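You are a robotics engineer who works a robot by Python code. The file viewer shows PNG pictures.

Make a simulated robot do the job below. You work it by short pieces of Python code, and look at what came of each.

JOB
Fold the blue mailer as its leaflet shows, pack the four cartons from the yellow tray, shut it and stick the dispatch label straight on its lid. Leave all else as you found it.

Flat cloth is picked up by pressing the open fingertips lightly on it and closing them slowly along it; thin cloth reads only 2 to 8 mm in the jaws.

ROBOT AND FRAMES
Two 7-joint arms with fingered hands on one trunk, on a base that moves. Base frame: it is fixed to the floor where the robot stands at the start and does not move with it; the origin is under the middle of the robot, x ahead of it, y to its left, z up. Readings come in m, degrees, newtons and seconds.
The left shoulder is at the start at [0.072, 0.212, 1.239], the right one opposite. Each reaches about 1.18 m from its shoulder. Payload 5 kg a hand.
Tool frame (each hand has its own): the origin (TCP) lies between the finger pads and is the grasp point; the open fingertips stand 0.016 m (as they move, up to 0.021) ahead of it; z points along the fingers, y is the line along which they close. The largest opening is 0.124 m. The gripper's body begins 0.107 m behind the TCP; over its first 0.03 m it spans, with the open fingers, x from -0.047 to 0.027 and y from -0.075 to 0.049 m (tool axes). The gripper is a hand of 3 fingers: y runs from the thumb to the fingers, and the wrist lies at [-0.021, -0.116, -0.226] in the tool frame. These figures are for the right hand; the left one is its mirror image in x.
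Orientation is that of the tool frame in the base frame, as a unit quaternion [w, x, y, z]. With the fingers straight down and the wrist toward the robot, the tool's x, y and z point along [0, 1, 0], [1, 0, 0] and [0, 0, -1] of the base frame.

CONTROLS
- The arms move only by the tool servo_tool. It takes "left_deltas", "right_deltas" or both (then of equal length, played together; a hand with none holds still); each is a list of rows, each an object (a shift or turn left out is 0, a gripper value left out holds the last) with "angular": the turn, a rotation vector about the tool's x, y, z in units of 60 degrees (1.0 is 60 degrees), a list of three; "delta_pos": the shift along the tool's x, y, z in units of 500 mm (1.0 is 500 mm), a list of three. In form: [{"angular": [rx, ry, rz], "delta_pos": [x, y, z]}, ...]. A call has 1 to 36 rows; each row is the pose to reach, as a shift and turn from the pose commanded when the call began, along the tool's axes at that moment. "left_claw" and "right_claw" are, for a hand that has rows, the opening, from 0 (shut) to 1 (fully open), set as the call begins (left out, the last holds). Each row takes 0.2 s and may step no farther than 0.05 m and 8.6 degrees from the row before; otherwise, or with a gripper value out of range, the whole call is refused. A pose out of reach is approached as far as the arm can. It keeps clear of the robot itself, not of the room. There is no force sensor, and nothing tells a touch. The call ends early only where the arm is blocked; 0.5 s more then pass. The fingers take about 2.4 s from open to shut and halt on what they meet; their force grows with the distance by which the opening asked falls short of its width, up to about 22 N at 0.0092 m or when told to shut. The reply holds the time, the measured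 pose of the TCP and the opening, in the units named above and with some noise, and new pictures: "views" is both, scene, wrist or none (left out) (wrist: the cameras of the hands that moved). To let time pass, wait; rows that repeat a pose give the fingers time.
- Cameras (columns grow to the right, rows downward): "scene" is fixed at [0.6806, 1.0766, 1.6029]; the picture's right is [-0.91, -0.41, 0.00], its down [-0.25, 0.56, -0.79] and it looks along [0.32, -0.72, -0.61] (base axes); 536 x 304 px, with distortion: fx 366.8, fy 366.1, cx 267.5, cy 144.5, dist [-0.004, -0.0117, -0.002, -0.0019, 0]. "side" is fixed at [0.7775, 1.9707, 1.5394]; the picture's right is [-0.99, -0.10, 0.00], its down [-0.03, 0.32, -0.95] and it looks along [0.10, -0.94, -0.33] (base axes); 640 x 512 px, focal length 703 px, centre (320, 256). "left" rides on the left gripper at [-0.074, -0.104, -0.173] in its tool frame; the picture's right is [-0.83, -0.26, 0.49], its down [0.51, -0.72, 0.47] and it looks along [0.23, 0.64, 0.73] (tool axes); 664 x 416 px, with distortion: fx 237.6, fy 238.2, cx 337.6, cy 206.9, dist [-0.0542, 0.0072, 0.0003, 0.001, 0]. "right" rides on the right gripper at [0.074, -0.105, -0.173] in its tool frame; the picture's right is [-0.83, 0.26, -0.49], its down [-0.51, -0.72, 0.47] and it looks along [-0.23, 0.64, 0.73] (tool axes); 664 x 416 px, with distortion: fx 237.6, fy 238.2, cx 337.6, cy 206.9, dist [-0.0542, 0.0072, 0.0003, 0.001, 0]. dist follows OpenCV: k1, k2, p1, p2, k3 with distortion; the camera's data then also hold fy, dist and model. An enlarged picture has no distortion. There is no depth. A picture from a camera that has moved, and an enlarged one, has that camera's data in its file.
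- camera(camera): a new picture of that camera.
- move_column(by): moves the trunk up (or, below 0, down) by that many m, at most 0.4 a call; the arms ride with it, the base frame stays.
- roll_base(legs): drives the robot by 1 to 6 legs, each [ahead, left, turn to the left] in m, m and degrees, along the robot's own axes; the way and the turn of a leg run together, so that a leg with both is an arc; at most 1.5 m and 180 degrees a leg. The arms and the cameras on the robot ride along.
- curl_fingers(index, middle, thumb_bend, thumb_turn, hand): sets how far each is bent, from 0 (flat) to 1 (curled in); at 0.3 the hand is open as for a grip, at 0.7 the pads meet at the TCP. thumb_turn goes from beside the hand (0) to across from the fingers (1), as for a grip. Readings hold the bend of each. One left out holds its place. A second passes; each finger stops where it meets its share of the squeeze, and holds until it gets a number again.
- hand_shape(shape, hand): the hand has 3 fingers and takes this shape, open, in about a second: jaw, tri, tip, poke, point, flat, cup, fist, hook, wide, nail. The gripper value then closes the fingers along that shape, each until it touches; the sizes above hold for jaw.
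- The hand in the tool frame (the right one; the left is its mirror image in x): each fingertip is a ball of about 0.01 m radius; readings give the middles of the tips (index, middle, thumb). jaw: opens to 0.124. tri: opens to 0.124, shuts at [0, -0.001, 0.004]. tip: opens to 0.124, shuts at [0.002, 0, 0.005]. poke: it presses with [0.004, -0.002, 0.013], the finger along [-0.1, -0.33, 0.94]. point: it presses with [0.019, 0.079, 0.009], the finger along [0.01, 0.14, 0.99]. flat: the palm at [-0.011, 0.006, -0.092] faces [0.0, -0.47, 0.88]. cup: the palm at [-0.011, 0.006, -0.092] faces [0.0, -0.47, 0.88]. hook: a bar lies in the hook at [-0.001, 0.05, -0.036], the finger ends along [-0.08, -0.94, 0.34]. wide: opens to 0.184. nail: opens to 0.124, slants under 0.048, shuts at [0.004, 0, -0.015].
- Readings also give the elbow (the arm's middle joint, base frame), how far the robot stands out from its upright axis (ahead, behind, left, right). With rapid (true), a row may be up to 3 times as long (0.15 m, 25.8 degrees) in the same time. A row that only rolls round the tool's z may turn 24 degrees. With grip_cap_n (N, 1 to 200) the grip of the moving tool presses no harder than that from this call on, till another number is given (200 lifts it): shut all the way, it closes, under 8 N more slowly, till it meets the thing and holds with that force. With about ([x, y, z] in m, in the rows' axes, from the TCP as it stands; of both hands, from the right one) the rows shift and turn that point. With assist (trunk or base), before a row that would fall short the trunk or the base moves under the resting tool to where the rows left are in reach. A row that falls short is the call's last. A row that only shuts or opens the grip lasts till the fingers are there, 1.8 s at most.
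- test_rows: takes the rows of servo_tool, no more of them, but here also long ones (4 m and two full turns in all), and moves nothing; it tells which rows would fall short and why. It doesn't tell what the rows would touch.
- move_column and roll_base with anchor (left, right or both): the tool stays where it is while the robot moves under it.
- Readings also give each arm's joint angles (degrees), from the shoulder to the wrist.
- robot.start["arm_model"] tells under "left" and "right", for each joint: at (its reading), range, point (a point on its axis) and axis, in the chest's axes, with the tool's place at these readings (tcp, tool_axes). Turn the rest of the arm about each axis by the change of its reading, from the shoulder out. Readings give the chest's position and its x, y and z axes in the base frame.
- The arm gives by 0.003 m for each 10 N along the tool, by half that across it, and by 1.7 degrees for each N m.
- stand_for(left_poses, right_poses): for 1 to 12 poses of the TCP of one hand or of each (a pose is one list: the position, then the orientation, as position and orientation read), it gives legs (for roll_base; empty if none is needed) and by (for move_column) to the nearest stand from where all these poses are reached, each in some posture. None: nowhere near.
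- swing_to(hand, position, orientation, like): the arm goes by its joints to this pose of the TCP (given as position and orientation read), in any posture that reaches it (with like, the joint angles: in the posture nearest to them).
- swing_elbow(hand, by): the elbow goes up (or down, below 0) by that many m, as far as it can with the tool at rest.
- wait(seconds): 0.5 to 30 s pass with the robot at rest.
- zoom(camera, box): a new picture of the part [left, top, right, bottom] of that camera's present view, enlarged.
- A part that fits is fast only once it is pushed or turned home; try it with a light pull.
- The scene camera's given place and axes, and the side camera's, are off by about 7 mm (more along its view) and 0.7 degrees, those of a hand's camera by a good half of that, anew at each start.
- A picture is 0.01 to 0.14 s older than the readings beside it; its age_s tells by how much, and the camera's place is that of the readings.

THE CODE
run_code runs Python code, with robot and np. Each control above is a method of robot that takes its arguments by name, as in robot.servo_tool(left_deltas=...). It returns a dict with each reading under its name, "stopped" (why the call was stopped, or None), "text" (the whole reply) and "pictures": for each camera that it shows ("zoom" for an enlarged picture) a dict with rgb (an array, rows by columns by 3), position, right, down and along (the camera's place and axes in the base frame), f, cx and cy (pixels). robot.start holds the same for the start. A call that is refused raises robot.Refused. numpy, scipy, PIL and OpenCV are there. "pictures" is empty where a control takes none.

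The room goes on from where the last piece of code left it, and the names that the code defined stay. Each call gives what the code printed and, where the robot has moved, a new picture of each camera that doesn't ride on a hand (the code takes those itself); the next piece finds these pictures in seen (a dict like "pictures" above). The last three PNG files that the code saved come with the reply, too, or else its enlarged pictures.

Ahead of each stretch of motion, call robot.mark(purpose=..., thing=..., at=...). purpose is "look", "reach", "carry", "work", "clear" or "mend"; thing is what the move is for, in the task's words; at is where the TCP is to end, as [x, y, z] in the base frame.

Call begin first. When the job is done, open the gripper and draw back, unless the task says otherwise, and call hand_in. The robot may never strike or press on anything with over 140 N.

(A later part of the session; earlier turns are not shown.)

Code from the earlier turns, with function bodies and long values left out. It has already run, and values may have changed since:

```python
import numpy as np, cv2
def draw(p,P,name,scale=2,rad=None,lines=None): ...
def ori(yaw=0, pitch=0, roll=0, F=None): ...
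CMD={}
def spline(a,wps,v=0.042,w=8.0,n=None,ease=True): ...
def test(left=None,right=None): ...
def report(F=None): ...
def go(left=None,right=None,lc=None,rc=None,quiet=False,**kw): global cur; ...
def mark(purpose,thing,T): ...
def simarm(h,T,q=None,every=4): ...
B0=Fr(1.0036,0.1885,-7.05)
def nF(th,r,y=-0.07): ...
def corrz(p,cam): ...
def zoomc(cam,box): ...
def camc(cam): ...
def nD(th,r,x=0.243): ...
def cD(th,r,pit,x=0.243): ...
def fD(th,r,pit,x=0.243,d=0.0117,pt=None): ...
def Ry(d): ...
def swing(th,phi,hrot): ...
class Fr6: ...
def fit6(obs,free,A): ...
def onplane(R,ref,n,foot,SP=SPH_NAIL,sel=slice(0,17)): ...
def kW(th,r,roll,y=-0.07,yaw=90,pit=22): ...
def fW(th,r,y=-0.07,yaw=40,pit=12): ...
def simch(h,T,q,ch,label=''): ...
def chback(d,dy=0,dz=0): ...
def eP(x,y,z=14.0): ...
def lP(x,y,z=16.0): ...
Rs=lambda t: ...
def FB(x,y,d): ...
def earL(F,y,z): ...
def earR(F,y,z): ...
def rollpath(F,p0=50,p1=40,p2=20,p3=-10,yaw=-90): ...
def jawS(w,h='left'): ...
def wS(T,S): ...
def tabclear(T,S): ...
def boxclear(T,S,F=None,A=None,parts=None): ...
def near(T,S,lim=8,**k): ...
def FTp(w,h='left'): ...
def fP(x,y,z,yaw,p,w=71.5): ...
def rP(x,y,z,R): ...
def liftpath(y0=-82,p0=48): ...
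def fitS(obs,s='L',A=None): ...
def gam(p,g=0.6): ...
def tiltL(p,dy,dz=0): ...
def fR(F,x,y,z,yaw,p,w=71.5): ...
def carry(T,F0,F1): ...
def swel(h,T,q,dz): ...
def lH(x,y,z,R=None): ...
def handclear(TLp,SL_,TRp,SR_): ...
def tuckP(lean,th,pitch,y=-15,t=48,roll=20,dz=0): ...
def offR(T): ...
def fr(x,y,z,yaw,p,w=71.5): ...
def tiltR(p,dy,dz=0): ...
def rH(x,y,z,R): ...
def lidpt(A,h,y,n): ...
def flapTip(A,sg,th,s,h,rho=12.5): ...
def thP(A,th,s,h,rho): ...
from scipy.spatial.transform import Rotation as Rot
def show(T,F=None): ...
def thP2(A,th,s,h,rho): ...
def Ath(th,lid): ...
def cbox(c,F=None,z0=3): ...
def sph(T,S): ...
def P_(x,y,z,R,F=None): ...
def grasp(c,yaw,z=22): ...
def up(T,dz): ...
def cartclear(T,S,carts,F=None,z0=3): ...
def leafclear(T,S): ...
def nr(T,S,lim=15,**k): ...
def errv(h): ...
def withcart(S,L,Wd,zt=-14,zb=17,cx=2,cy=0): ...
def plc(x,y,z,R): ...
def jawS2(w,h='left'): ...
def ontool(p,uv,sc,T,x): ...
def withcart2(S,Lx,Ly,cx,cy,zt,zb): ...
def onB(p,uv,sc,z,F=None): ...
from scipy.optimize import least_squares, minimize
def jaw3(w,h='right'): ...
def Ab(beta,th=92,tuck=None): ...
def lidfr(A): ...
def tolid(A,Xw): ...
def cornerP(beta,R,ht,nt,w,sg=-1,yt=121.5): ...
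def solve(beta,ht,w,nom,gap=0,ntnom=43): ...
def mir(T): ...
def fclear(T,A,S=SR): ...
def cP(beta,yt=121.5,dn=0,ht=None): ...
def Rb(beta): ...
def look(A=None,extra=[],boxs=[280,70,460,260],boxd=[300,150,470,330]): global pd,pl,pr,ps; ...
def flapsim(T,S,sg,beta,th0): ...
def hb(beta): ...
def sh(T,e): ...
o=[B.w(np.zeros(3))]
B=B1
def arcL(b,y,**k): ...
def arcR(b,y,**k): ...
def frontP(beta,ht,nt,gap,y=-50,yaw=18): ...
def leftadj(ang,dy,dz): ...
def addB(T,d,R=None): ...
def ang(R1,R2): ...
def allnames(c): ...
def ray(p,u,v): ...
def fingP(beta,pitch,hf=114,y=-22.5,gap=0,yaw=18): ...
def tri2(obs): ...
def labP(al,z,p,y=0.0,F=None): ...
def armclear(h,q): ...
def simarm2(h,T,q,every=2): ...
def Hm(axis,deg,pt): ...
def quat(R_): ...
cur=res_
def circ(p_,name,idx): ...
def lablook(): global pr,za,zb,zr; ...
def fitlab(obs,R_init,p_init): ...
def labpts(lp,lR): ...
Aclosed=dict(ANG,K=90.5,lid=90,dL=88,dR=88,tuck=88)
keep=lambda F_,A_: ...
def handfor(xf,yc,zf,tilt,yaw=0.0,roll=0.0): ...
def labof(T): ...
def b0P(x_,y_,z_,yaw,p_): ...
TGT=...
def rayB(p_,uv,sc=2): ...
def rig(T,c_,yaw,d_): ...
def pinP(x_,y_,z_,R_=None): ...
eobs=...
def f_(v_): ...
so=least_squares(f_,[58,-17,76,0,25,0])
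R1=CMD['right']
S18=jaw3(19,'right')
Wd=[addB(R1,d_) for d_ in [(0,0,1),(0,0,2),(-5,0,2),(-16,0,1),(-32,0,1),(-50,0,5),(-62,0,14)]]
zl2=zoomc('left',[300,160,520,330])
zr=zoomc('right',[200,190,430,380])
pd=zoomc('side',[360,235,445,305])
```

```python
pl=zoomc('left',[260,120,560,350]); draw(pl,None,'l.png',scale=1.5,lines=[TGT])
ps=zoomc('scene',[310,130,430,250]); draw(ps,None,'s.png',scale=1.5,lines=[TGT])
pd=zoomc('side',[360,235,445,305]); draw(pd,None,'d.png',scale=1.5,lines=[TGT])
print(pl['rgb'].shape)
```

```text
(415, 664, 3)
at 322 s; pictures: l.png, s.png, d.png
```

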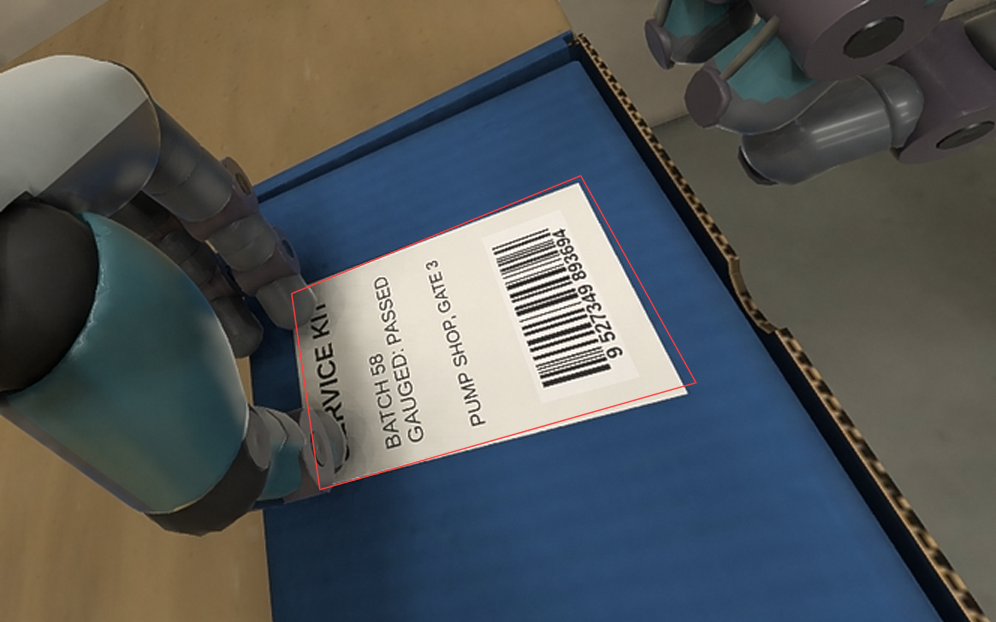

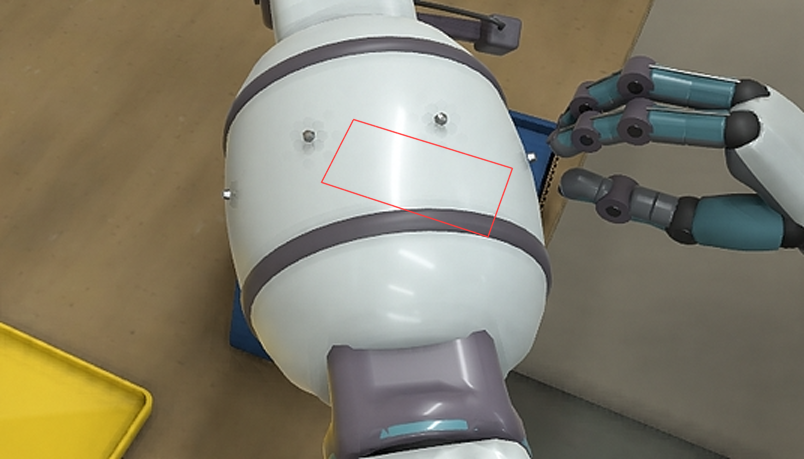

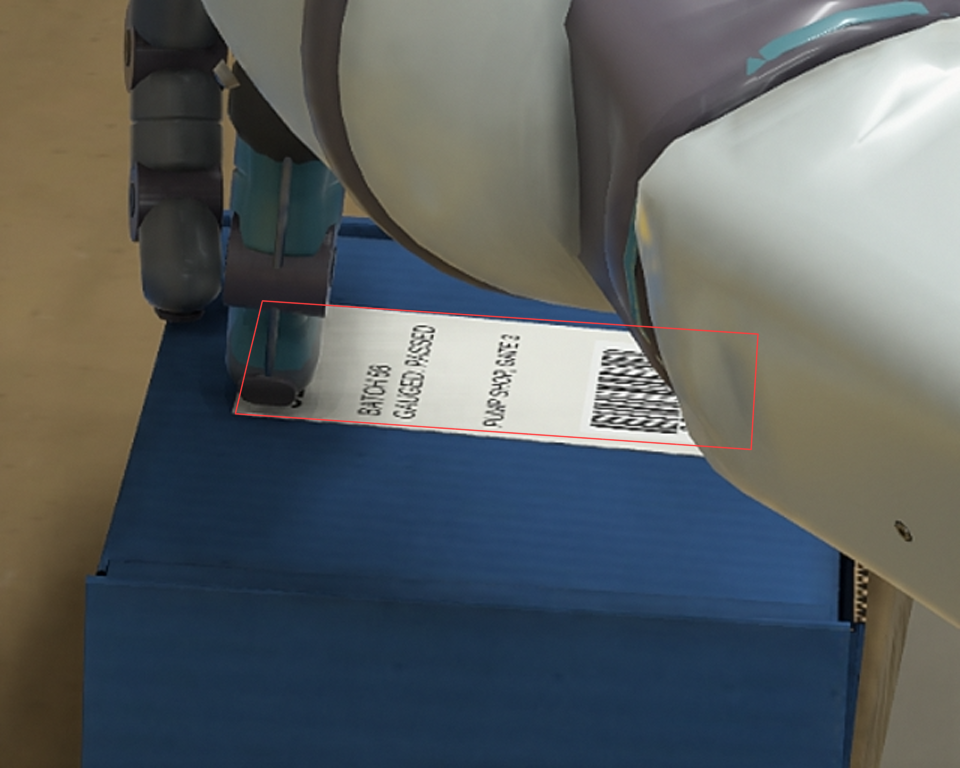

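```python
RR=CMD['right'][1]
Rr=spline(CMD['right'],[addB(CMD['right'],(-8,-60,40)),addB(CMD['right'],(-10,-170,90))],v=0.035)
print(len(Rr)); simarm('right',Rr,every=2)
L0=CMD['left']; print((B.l(L0[0])*1000).round(1))
Lw=spline(L0,[addB(L0,(-3,0,10)),addB(L0,(-30,0,14)),addB(L0,(-58,0,10)),addB(L0,(-60,0,4))],v=0.016)
print(len(Lw)); 
for T in Lw: print((B.l(T[0])*1000).round(1))
test(Lw,Rr)
```

```text
7
0 [ 59.  50. -78. 138. -66. -81.  92.] 0.0 elbow [-0.71 -0.4   0.11] fore [-0.66 -0.14  0.11]
2 [ 60.  59. -75. 142. -62. -79.  96.] 0.0 elbow [-0.74 -0.45  0.16] fore [-0.67 -0.19  0.15]
4 [ 62.  69. -73. 144. -59. -75. 102.] 0.0112 elbow [-0.77 -0.49  0.23] fore [-0.68 -0.25  0.19]
5 [ 62.  74. -72. 144. -57. -73. 107.] 0.0156 elbow [-0.8  -0.51  0.26] fore [-0.69 -0.27  0.21]
6 [ 62.  77. -71. 144. -57. -72. 109.] 0.0149 elbow [-0.81 -0.52  0.28] fore [-0.69 -0.28  0.22]
[ 57.2 -19.7  90.5]
6
[ 55.5 -19.7  98.6]
[ 45.3 -19.7 103.1]
[ 28.8 -19.7 104.5]
[ 12.6 -19.7 103.7]
[ -0.4 -19.7 100.8]
[ -2.8 -19.7  94.5]
right hand would fall short: row 5, 6, 7 (row 5: joint 4 at its end (1 is at the shoulder); short by 0.023 m and 0.0 degrees; the last pose is in reach with the trunk moved by 0.05 m; with assist the robot looks for a place from which the rows are in reach)
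left fingertips at the last pose, as now bent (base frame): [[0.73, 0.275, 0.94], [0.754, 0.277, 0.94], [0.732, 0.328, 0.942]]
right fingertips at the last pose, as now bent (base frame): [[0.635, 0.143, 1.085], [0.633, 0.12, 1.084], [0.621, 0.138, 1.05]]
at 322 s; pictures: scene, side
```

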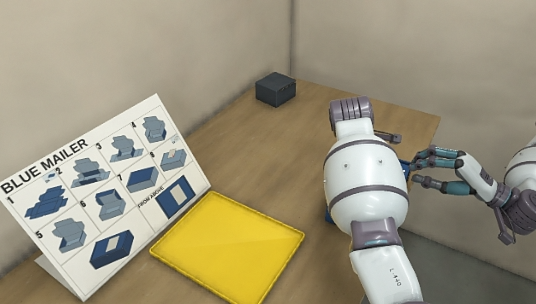

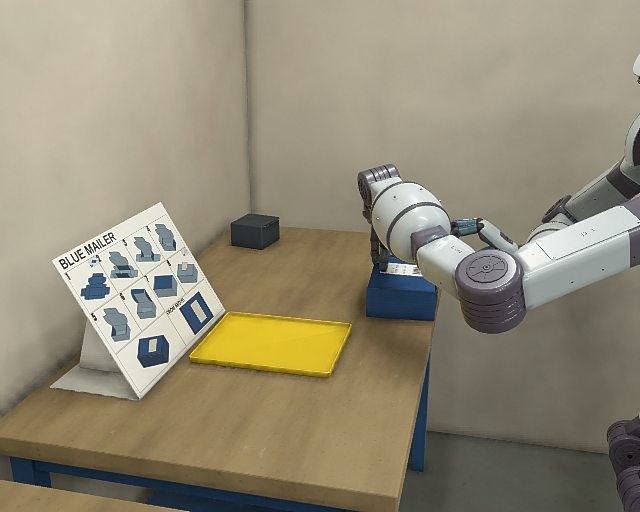

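```python
print((B.R.T@RR).round(2))
best=[]
for yw in range(-30,61,5):
  for pt in range(40,91,5):
    for rl in range(-30,31,5):
        best.append((ang(ori(yw,pt,rl),RR),yw,pt,rl))
print(sorted(best)[:2])
_,yw,pt,rl=sorted(best)[0]
for (d,R2) in [((20,-220,60),ori(yw,pt-15,rl)),((30,-220,50),RR),((20,-200,50),ori(yw+15,pt-15,rl)),((20,-200,50),ori(yw-15,pt-15,rl))]:
    Rr=spline(CMD['right'],[addB(CMD['right'],(0,-60,25)),addB(CMD['right'],d,R2)],v=0.04)
    print(d,len(Rr)); simarm('right',Rr,every=2)
```

```text
[[ 0.04  0.34  0.94]
 [ 1.   -0.05 -0.02]
 [ 0.04  0.94 -0.34]]
[(np.float64(3.296642440579425), 0, 70, 0), (np.float64(3.402070428632692), 0, 70, 5)]
(20, -220, 60) 7
0 [ 59.  50. -78. 138. -66. -80.  93.] 0.0 elbow [-0.71 -0.41  0.11] fore [-0.66 -0.15  0.11]
2 [ 61.  62. -75. 142. -58. -76.  98.] 0.0 elbow [-0.75 -0.47  0.19] fore [-0.67 -0.21  0.16]
4 [ 65.  76. -71. 144. -45. -67. 104.] 0.0 elbow [-0.8  -0.51  0.28] fore [-0.68 -0.28  0.23]
6 [ 68.  85. -69. 142. -36. -57. 107.] 0.0 elbow [-0.84 -0.53  0.34] fore [-0.69 -0.32  0.27]
(30, -220, 50) 7
0 [ 59.  50. -78. 138. -66. -80.  93.] 0.0 elbow [-0.71 -0.41  0.11] fore [-0.66 -0.15  0.11]
2 [ 60.  62. -75. 140. -62. -77. 100.] 0.0 elbow [-0.75 -0.46  0.18] fore [-0.67 -0.21  0.15]
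4 [ 61.  72. -73. 139. -61. -72. 110.] 0.0 elbow [-0.79 -0.5   0.25] fore [-0.67 -0.27  0.18]
6 [ 62.  78. -71. 136. -61. -67. 119.] 0.0 elbow [-0.81 -0.52  0.29] fore [-0.67 -0.31  0.2 ]
(20, -200, 50) 7
0 [ 59.  50. -78. 137. -66. -80.  93.] 0.0 elbow [-0.71 -0.4   0.11] fore [-0.66 -0.14  0.11]
2 [ 61.  63. -75. 141. -60. -74. 100.] 0.0 elbow [-0.75 -0.47  0.19] fore [-0.67 -0.21  0.16]
4 [ 66.  79. -72. 142. -50. -55. 111.] 0.0 elbow [-0.81 -0.52  0.3 ] fore [-0.68 -0.3   0.23]
6 [ 69.  88. -70. 137. -50. -38. 122.] 0.0 elbow [-0.85 -0.53  0.36] fore [-0.68 -0.35  0.27]
(20, -200, 50) 7
0 [ 59.  50. -78. 137. -66. -80.  93.] 0.0 elbow [-0.71 -0.4   0.11] fore [-0.66 -0.14  0.11]
2 [ 61.  59. -75. 141. -59. -79.  96.] 0.0 elbow [-0.74 -0.45  0.17] fore [-0.67 -0.2   0.15]
4 [ 63.  66. -70. 144. -44. -81.  94.] 0.0045 elbow [-0.76 -0.48  0.22] fore [-0.66 -0.23  0.2 ]
5 [ 65.  70. -68. 144. -36. -81.  93.] 0.0066 elbow [-0.77 -0.49  0.24] fore [-0.66 -0.25  0.22]
6 [ 66.  71. -67. 144. -33. -81.  93.] 0.0035 elbow [-0.77 -0.5   0.25] fore [-0.66 -0.26  0.23]
at 322 s; pictures: none, as the robot has not moved
```

```python
RP2=ori(-81.3,1.5,0)
Rr=spline(CMD['right'],[addB(CMD['right'],(3,-55,25)),addB(CMD['right'],(25,-165,50),ori(5,60,0))],v=0.03)
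simarm('right',Rr,every=2)
L0=CMD['left']
Lw=spline(L0,[P_(55,-19.7,99,RP2),P_(28,-19.7,104,RP2),P_(-1,-19.7,101,RP2),P_(-3,-19.7,95,RP2)],v=0.016)
Lw+= [P_(-3,-19.7,z,RP2) for z in (92.5,90.5,89,88,88,88)]
r=test(Lw,Rr)
assert 'short' not in r['text']
mark('work','dispatch label: press it onto the lid',Lw)
go(Lw,Rr,rc=1.0)
pl=zoomc('left',[260,120,560,350]); draw(pl,None,'l.png',scale=1.5,lines=[TGT])
pd=zoomc('side',[360,235,445,305]); draw(pd,None,'d.png',scale=1.5,lines=[TGT])
```

```text
0 [ 59.  50. -78. 137. -66. -80.  93.] 0.0 elbow [-0.71 -0.4   0.11] fore [-0.66 -0.14  0.11]
2 [ 61.  59. -76. 140. -61. -77.  97.] 0.0 elbow [-0.74 -0.45  0.16] fore [-0.66 -0.19  0.14]
4 [ 64.  70. -73. 142. -52. -67. 103.] 0.0 elbow [-0.77 -0.5   0.24] fore [-0.67 -0.26  0.2 ]
6 [ 67.  78. -71. 141. -46. -57. 108.] 0.0 elbow [-0.81 -0.52  0.3 ] fore [-0.67 -0.3   0.23]
every row is in reach
left fingertips at the last pose, as now bent (base frame): [[0.73, 0.275, 0.934], [0.754, 0.277, 0.934], [0.732, 0.327, 0.935]]
right fingertips at the last pose, as now bent (base frame): [[0.672, 0.148, 1.042], [0.673, 0.125, 1.042], [0.653, 0.139, 1.011]]
left tcp [ -3.3 -18.1  91.5] err [-0.3  1.6  3.5] 0.1 gap 0.0298 [0.6, 0.6, 0.61, 1.0] q [ 90  31 -64 103  78 -68 -13] elbow(B0) [-0.5   0.58  0.21]
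   tips [[-7.6, -44.2, 87.4], [16.8, -40.5, 87.0], [-7.8, 7.8, 86.7]] tool [[-8.2, 25.0, 4.8], [16.4, 25.1, 5.1], [-0.5, -26.4, 4.1]]
right tcp [ -70.8 -184.   179.3] err [-0.6 -0.4 -0.2] 0.2 gap 0.1165 [0.31, 0.3, 0.34, 0.97] q [ 65  78 -70 141 -46 -57 108] elbow(B0) [-0.81 -0.52  0.29]
   tips [[-33.2, -172.0, 238.7], [-30.5, -196.2, 238.7], [-104.1, -187.1, 116.3]] tool [[8.7, 70.7, 3.8], [-15.6, 71.0, 4.4], [-0.3, -71.3, 2.4]]
t 324.1 chest [-0.907  0.156  0.4  ] stopped None
at 324 s; pictures: scene, side, l.png, d.png
```

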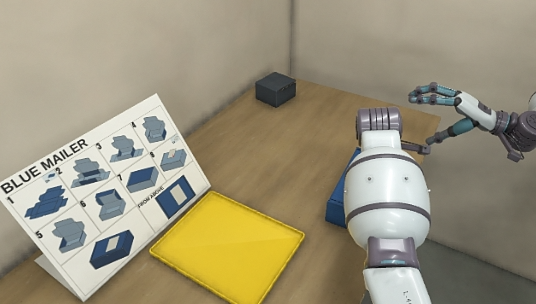

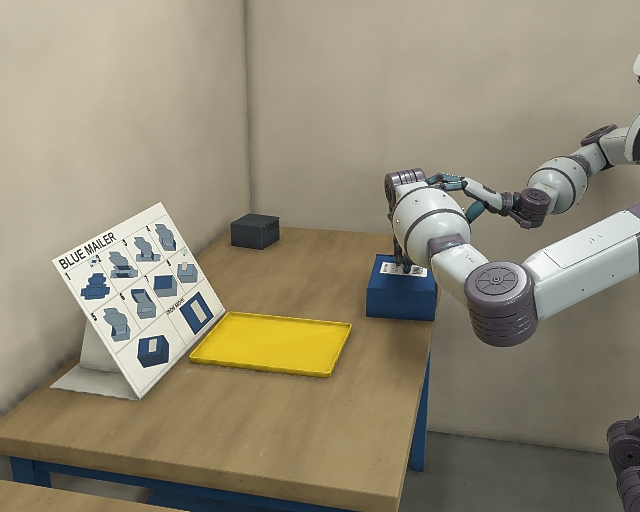

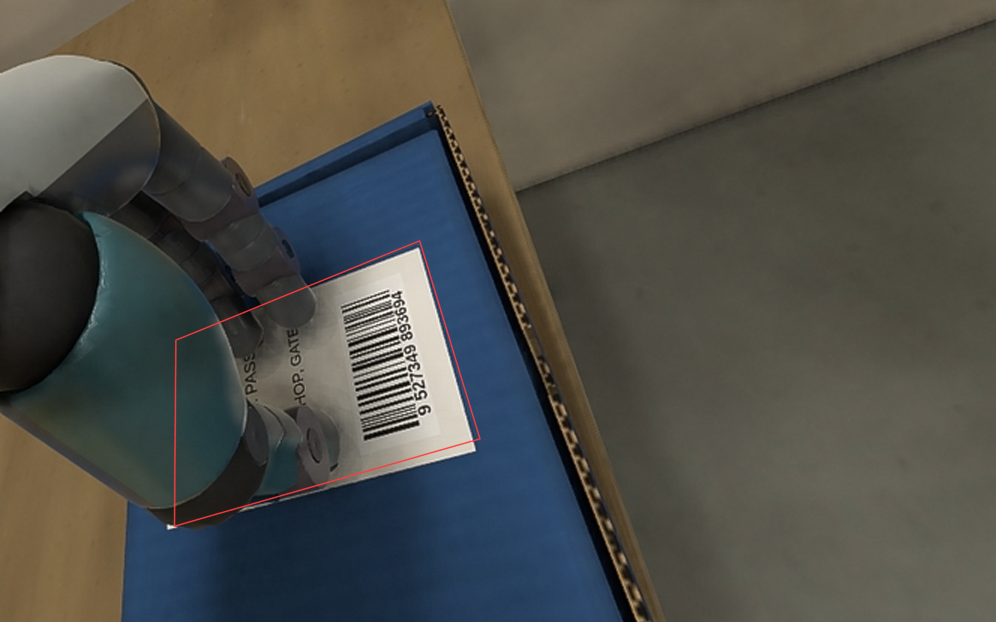

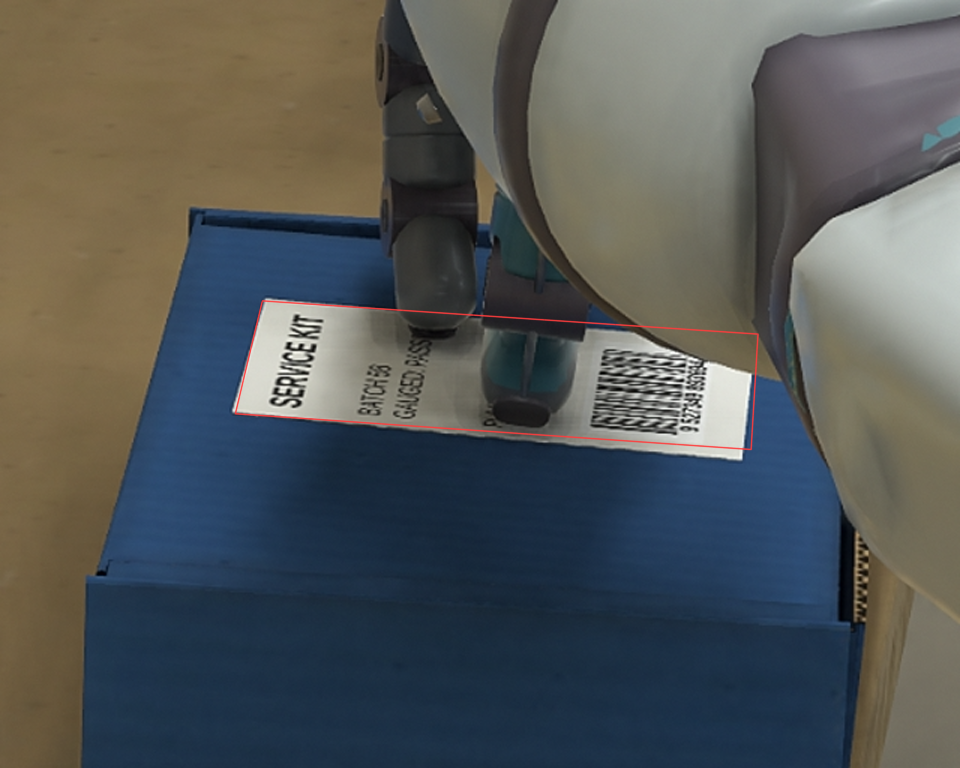

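```python
for uv in [(418,248),(474,451),(167,526),(310,286)]: print('label L',onB(pl,uv,1.5,75))
for uv in [(232,412),(742,460),(264,298)]: print('label S',onB(pd,uv,1.5,75))
for uv in [(87,577),(850,624),(190,209),(380,218)]: print('wall S',onB(pd,uv,1.5,76))
for uv in [(108,560),(838,605),(203,224)]: print('lid S',onB(pd,uv,1.5,74.5))
for uv in [(432,100),(258,189)]: print('rwall L',onB(pl,uv,1.5,76))
for uv in [(436,130),(270,203),(632,615),(520,335),(128,505),(122,615)]: print('lid L',onB(pl,uv,1.5,74.5))
pf=camc('left'); draw(pf,None,'lf.png',scale=2,lines=[TGT])
pr=camc('right'); draw(pr,None,'rf.png',scale=2,lines=[TGT])
```

```text
label L [-56.4 -53.8  75. ]
label L [-55.   21.9  75. ]
label L [60.7 17.9 75. ]
label L [-10.4 -56.6  75. ]
label S [58.3 17.8 75. ]
label S [-55.7  28.3  75. ]
label S [ 57.2 -59.3  75. ]
wall S [ 80.2 125.2  76. ]
wall S [-80.1 123.9  76. ]
wall S [  79.7 -117.    76. ]
wall S [  34.  -118.3   76. ]
lid S [ 77.1 110.9  74.5]
lid S [-77.6 109.9  74.5]
lid S [  76.  -110.8   74.5]
rwall L [ -80.7 -121.4   76. ]
rwall L [   8.1 -119.2   76. ]
lid L [ -77.7 -105.7   74.5]
lid L [   3.4 -108.9   74.5]
lid L [-80.2  67.8  74.5]
lid L [-79.4  -8.4  74.5]
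lid L [80.4  6.  74.5]
lid L [80.6 42.6 74.5]
at 327 s; pictures: lf.png, rf.png
```

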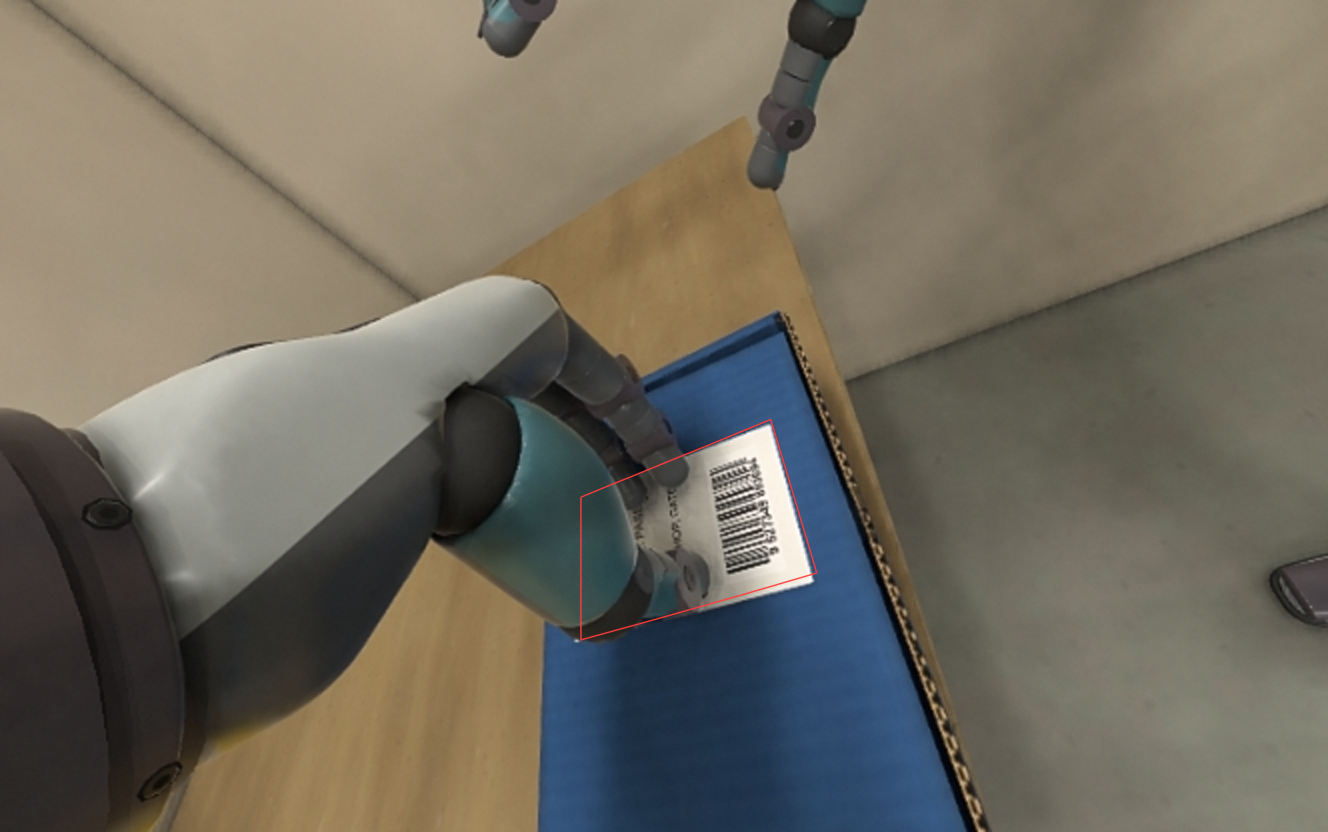

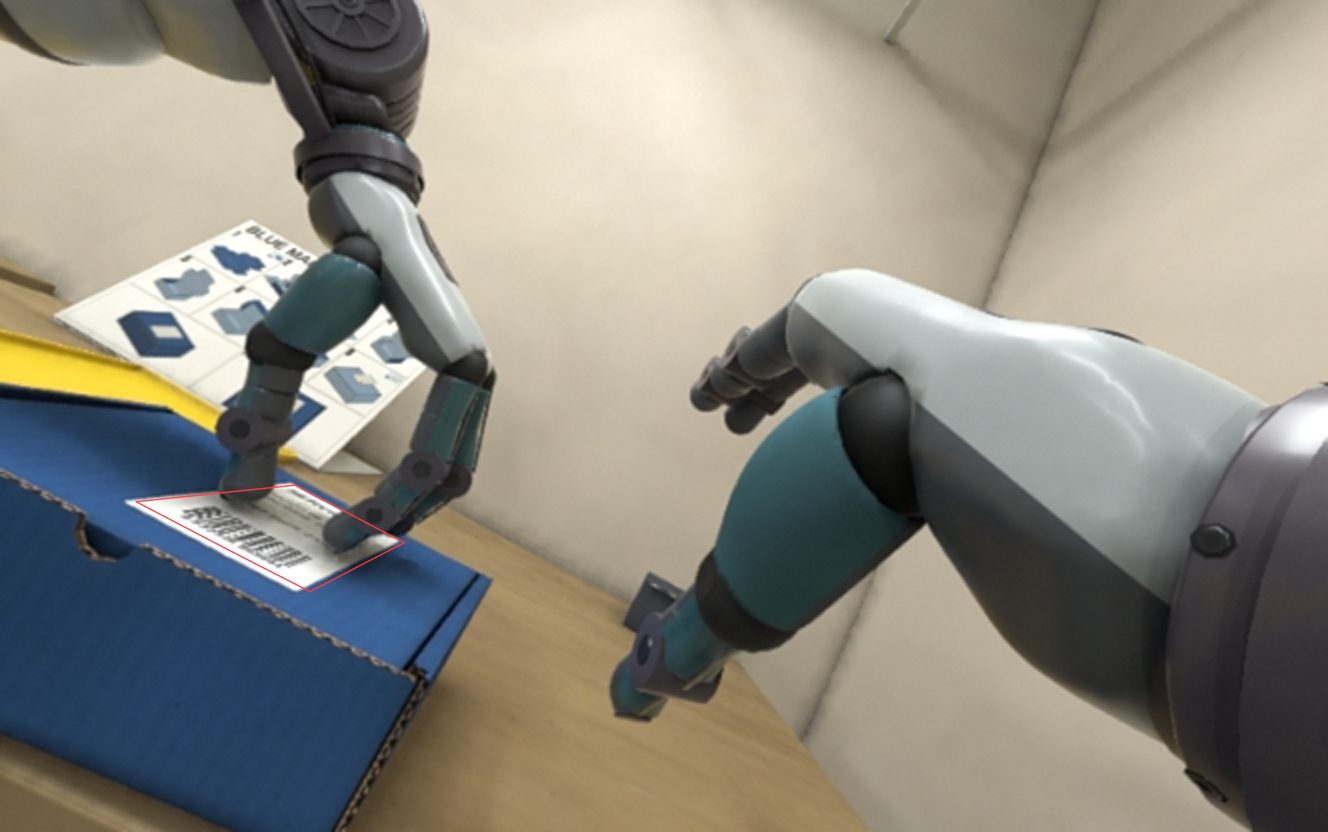

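```python
L0=CMD['left']
Lw=spline(L0,[P_(-4,-19,97,RP2),P_(-22,-18.5,101,RP2),P_(-41,-18,98,RP2),P_(-42,-18,93,RP2)],v=0.016)
Lw+= [P_(-42,-18,z,RP2) for z in (90,88,86.5,86,86)]
r=test(Lw); assert 'short' not in r['text']
mark('work','dispatch label: press its near end',Lw)
go(Lw)
pl=zoomc('left',[260,120,560,350]); draw(pl,None,'l.png',scale=1.5,lines=[TGT])
pd=zoomc('side',[360,235,445,305]); draw(pd,None,'d.png',scale=1.5,lines=[TGT])
```

```text
every row is in reach
left fingertips at the last pose, as now bent (base frame): [[0.691, 0.279, 0.932], [0.715, 0.281, 0.932], [0.694, 0.332, 0.932]]
left tcp [-42.5 -15.3  90.1] err [-0.5  2.7  4.1] 0.2 gap 0.031 [0.6, 0.6, 0.6, 1.0] q [ 89  32 -64 109  75 -68  -8] elbow(B0) [-0.5   0.59  0.21]
   tips [[-46.7, -41.4, 85.9], [-22.4, -37.7, 85.6], [-46.8, 11.2, 86.0]] tool [[-8.2, 25.0, 4.8], [16.4, 25.1, 5.1], [-0.2, -26.9, 3.5]]
right tcp [ -70.8 -183.7  179.5] err [-0.6 -0.1  0. ] 0.3 gap 0.1165 [0.31, 0.3, 0.34, 0.97] q [ 65  78 -70 141 -46 -57 108] elbow(B0) [-0.81 -0.52  0.29]
   tips [[-33.2, -171.7, 238.9], [-30.5, -195.9, 238.9], [-104.1, -186.8, 116.5]] tool [[8.7, 70.7, 3.8], [-15.6, 71.0, 4.4], [-0.3, -71.3, 2.4]]
t 331.1 chest [-0.907  0.156  0.4  ] stopped None
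at 332 s; pictures: scene, side, l.png, d.png
```

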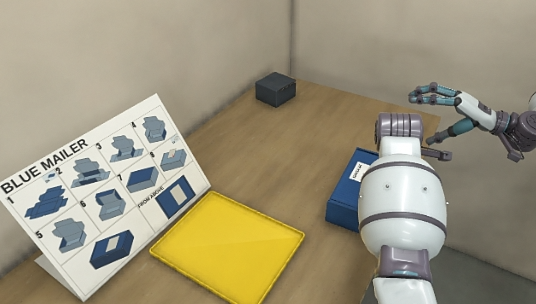

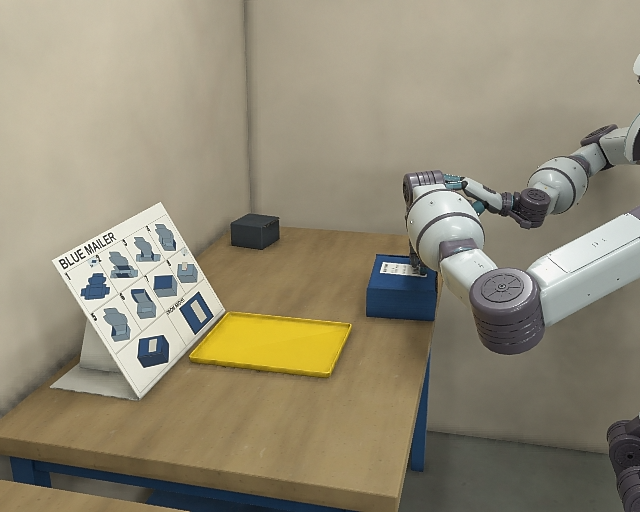

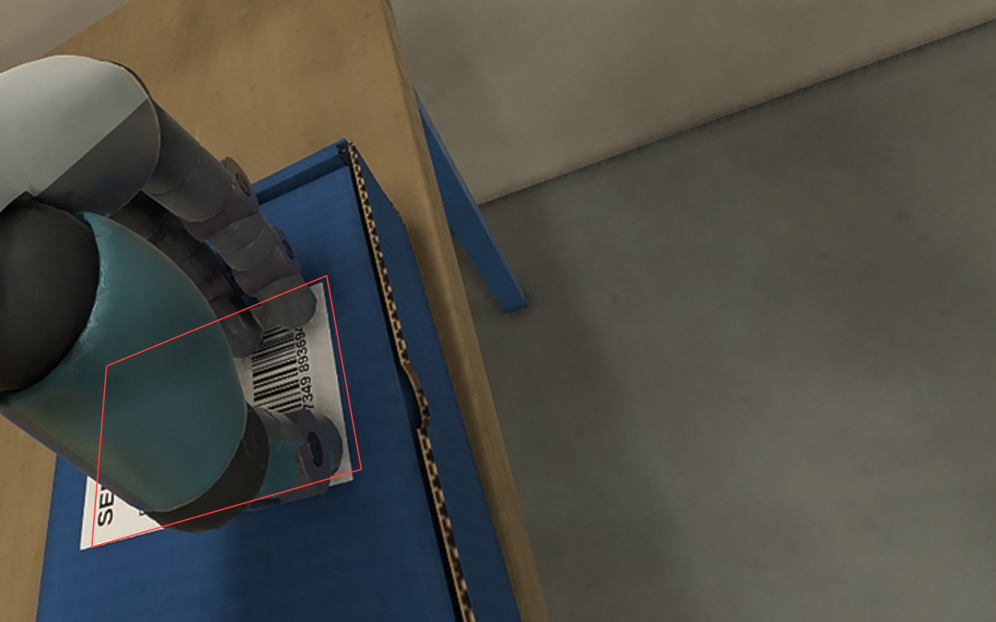

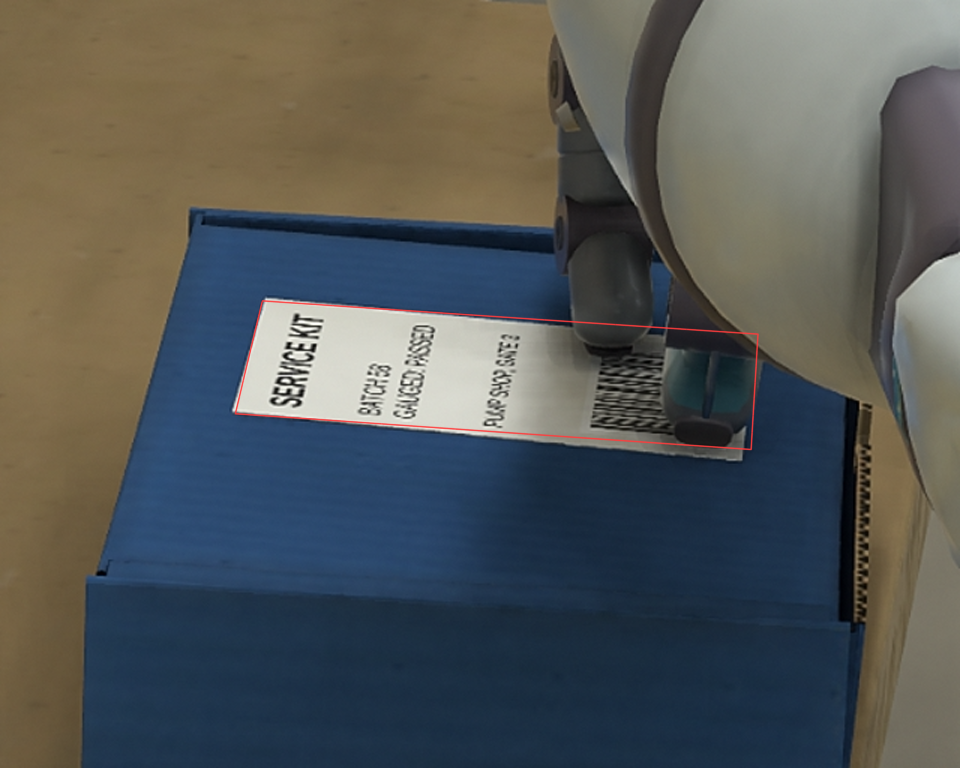

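```python
Lw=[P_(-41.5,-17.5,88,RP2),P_(-38,-17.5,89,RP2),P_(-34,-17.5,89.2,RP2),P_(-30,-17.5,89.4,RP2)]
mark('work','dispatch label: smooth it down',Lw)
go(Lw)
pl=zoomc('left',[260,120,560,350]); draw(pl,None,'l.png',scale=1.5,lines=[TGT])
pd=zoomc('side',[360,235,445,305]); draw(pd,None,'d.png',scale=1.5,lines=[TGT])
```

```text
left tcp [-29.3 -15.8  91.1] err [0.7 1.7 1.7] 0.2 gap 0.0299 [0.6, 0.6, 0.61, 1.0] q [ 89  32 -64 108  76 -68 -10] elbow(B0) [-0.5   0.59  0.2 ]
   tips [[-33.6, -41.9, 86.9], [-9.3, -38.2, 86.5], [-32.5, 9.6, 86.4]] tool [[-8.2, 25.0, 4.8], [16.4, 25.1, 5.1], [0.8, -25.7, 4.1]]
right tcp [ -70.6 -183.8  179.6] err [-0.4 -0.3  0.1] 0.3 gap 0.1165 [0.31, 0.3, 0.34, 0.97] q [ 65  78 -70 141 -46 -57 108] elbow(B0) [-0.81 -0.52  0.29]
   tips [[-33.0, -171.9, 239.0], [-30.3, -196.1, 239.0], [-103.9, -187.0, 116.6]] tool [[8.7, 70.7, 3.8], [-15.6, 71.0, 4.4], [-0.3, -71.3, 2.4]]
t 332.9 chest [-0.906  0.156  0.4  ] stopped None
at 333 s; pictures: scene, side, l.png, d.png
```

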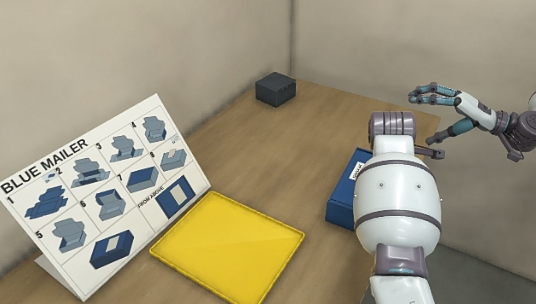

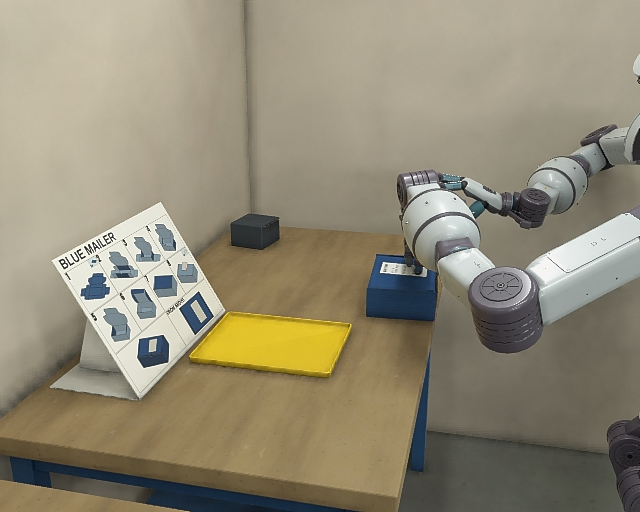

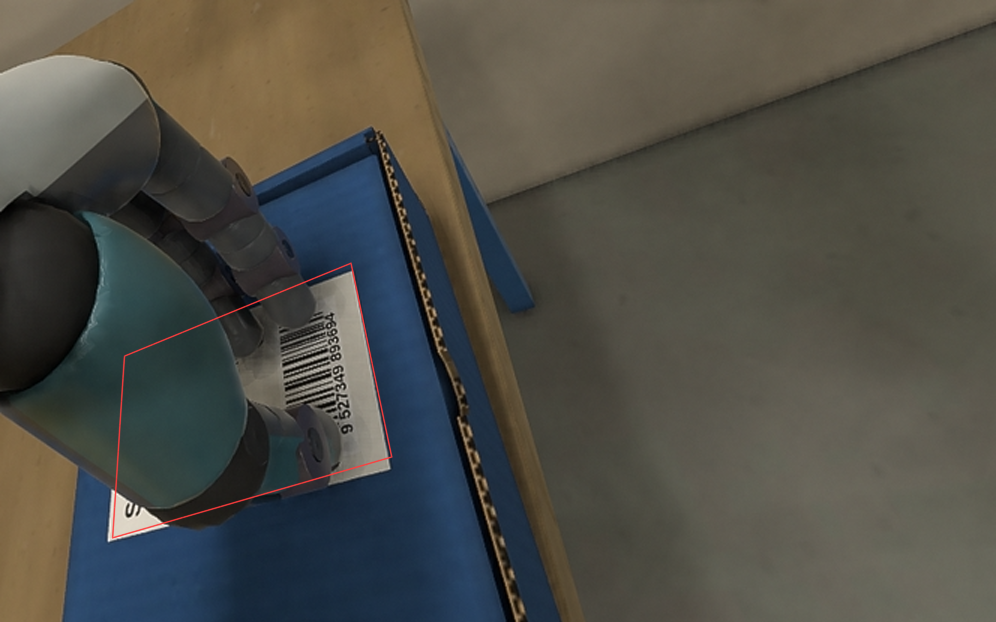

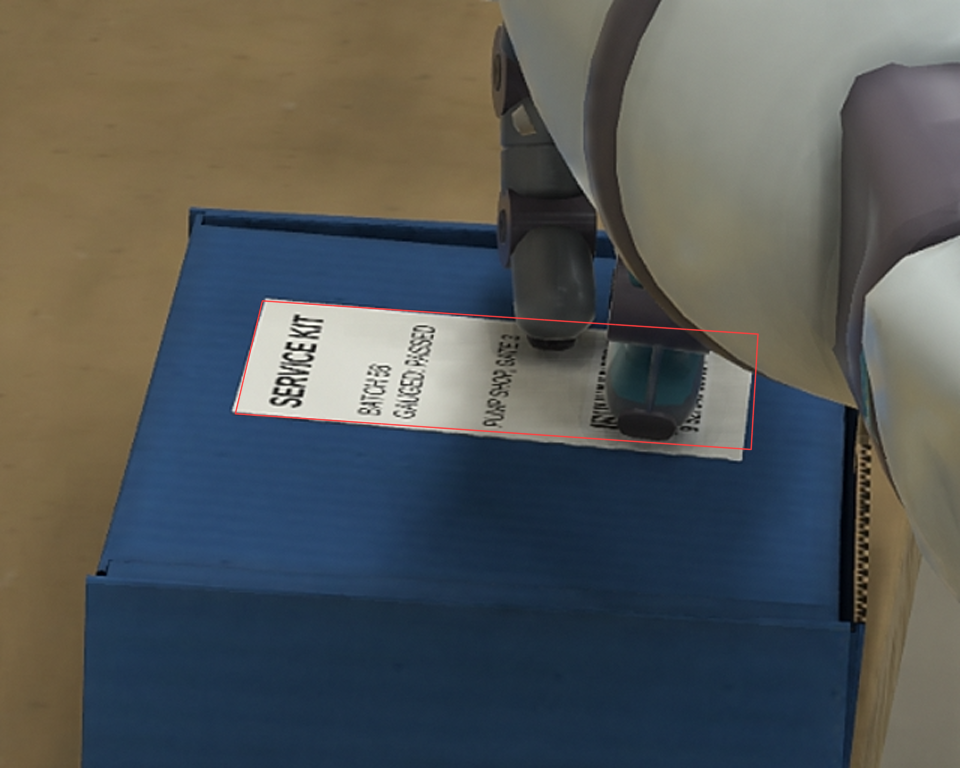

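```python
Lw=[P_(x,-19,z,RP2) for x,z in [(-24,89.2),(-14,89.2),(-3,89.3),(8,89.5),(19,89.6),(28,89.4),(32,88.3),(32,88)]]
mark('work','dispatch label: smooth it down to its far end',Lw)
go(Lw)
pl=zoomc('left',[260,120,560,350]); draw(pl,None,'l.png',scale=1.5,lines=[TGT])
pd=zoomc('side',[360,235,445,305]); draw(pd,None,'d.png',scale=1.5,lines=[TGT])
```

```text
left tcp [ 30.8 -17.6  91.9] err [-1.2  1.4  3.9] 0.5 gap 0.0302 [0.6, 0.6, 0.6, 1.0] q [ 91  29 -64  97  80 -68 -17] elbow(B0) [-0.49  0.56  0.21]
   tips [[26.6, -43.6, 87.6], [50.9, -39.9, 87.2], [26.0, 8.8, 88.0]] tool [[-8.2, 25.0, 4.8], [16.4, 25.1, 5.1], [-0.6, -26.9, 3.4]]
right tcp [ -72.7 -184.2  180. ] err [-2.5 -0.6  0.5] 0.3 gap 0.1165 [0.31, 0.3, 0.34, 0.97] q [ 65  78 -70 141 -46 -57 108] elbow(B0) [-0.81 -0.52  0.29]
   tips [[-35.1, -172.3, 239.4], [-32.4, -196.4, 239.4], [-106.0, -187.3, 117.0]] tool [[8.7, 70.7, 3.8], [-15.6, 71.0, 4.4], [-0.3, -71.3, 2.4]]
t 335.0 chest [-0.908  0.155  0.399] stopped None
at 336 s; pictures: scene, side, l.png, d.png
```

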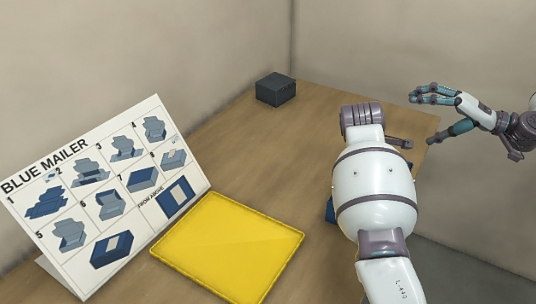

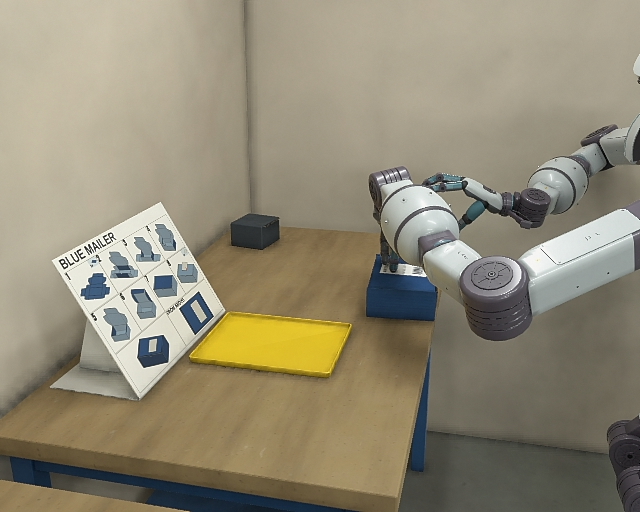

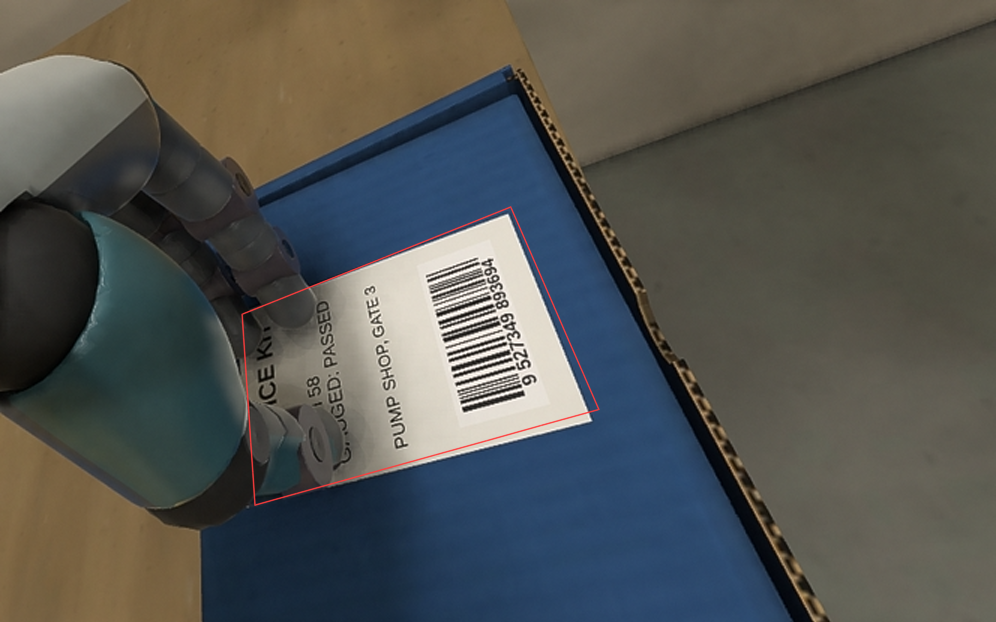

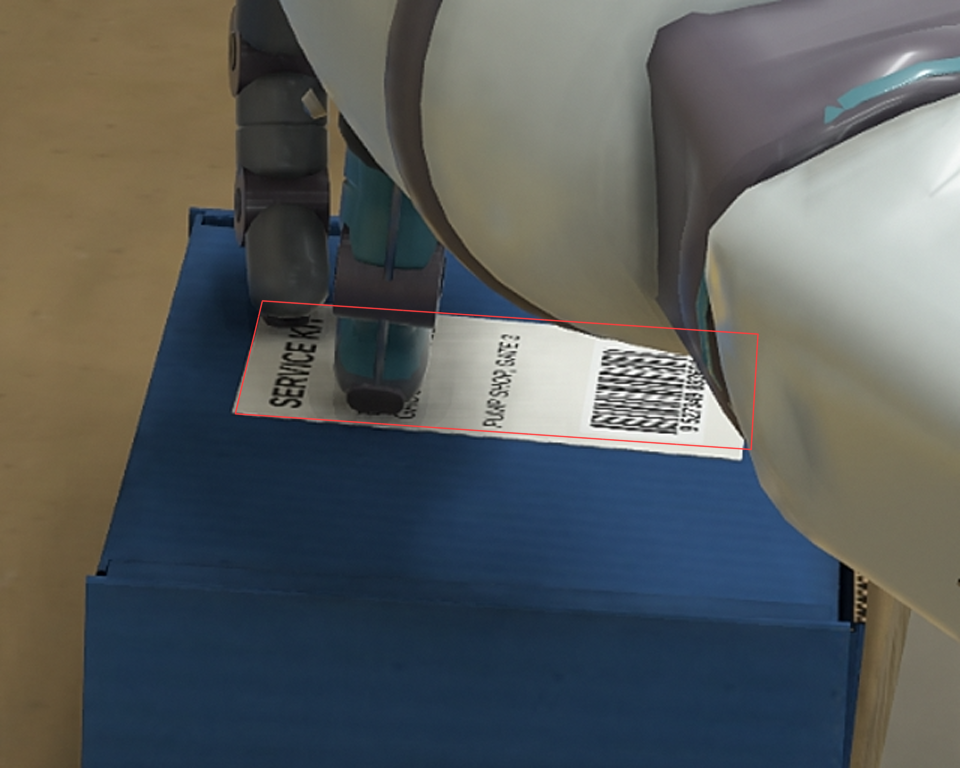

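```python
RQ=ori(-90,0,0)
L0=CMD['left']
La=spline(L0,[P_(29,-18,101,RP2),P_(-40,5,114,ori(-85,1,0)),P_(-118,30,108,RQ),P_(-134,33,84,RQ),P_(-127,33,54,RQ)],v=0.032)
Lb=[P_(x,33,52,RQ) for x in (-119,-111,-101,-90,-79,-69,-64)]
for T in La+Lb: print((B.l(T[0])*1000).round(1))
simarm('left',La+Lb,every=3)
r=test(La+Lb)
print(B0.l(B.w(np.array([-0.085,0.125,0]))), B0.l(B.w(np.array([-0.085,-0.125,0]))))
```

```text
[ 28.7 -17.9 101.3]
[  8.  -11.  109.4]
[-23.7  -0.4 113.4]
[-52.8   9.3 113.9]
[-82.4  19.4 112.5]
[-109.2   27.8  109.7]
[-129.9   32.3   96.3]
[-132.7   33.    68.5]
[-127.   33.   54.]
[-119.   33.   52.]
[-111.   33.   52.]
[-101.   33.   52.]
[-90.  33.  52.]
[-79.  33.  52.]
[-69.  33.  52.]
[-64.  33.  52.]
0 [ 92.  29. -64.  98.  80. -68. -17.] 0.0 elbow [-0.49  0.57  0.22] fore [-0.35  0.35  0.28]
3 [ 90.  35. -63. 111.  81. -70. -13.] 0.0 elbow [-0.51  0.61  0.22] fore [-0.4   0.38  0.29]
6 [ 87.  40. -64. 122.  80. -70. -11.] 0.0 elbow [-0.54  0.64  0.21] fore [-0.45  0.4   0.28]
9 [ 84.  40. -66. 119.  78. -67. -15.] 0.0 elbow [-0.55  0.64  0.19] fore [-0.45  0.4   0.24]
12 [ 85.  39. -65. 115.  80. -67. -18.] 0.0 elbow [-0.54  0.63  0.19] fore [-0.43  0.4   0.24]
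15 [ 86.  37. -65. 111.  81. -68. -21.] 0.0 elbow [-0.53  0.63  0.2 ] fore [-0.41  0.4   0.24]
every row is in reach
left fingertips at the last pose, as now bent (base frame): [[0.669, 0.332, 0.897], [0.693, 0.331, 0.897], [0.681, 0.384, 0.898]]
[-0.37068069  0.21608948  0.        ] [-0.35467044 -0.03339734  0.        ]
at 338 s; pictures: scene, side
```

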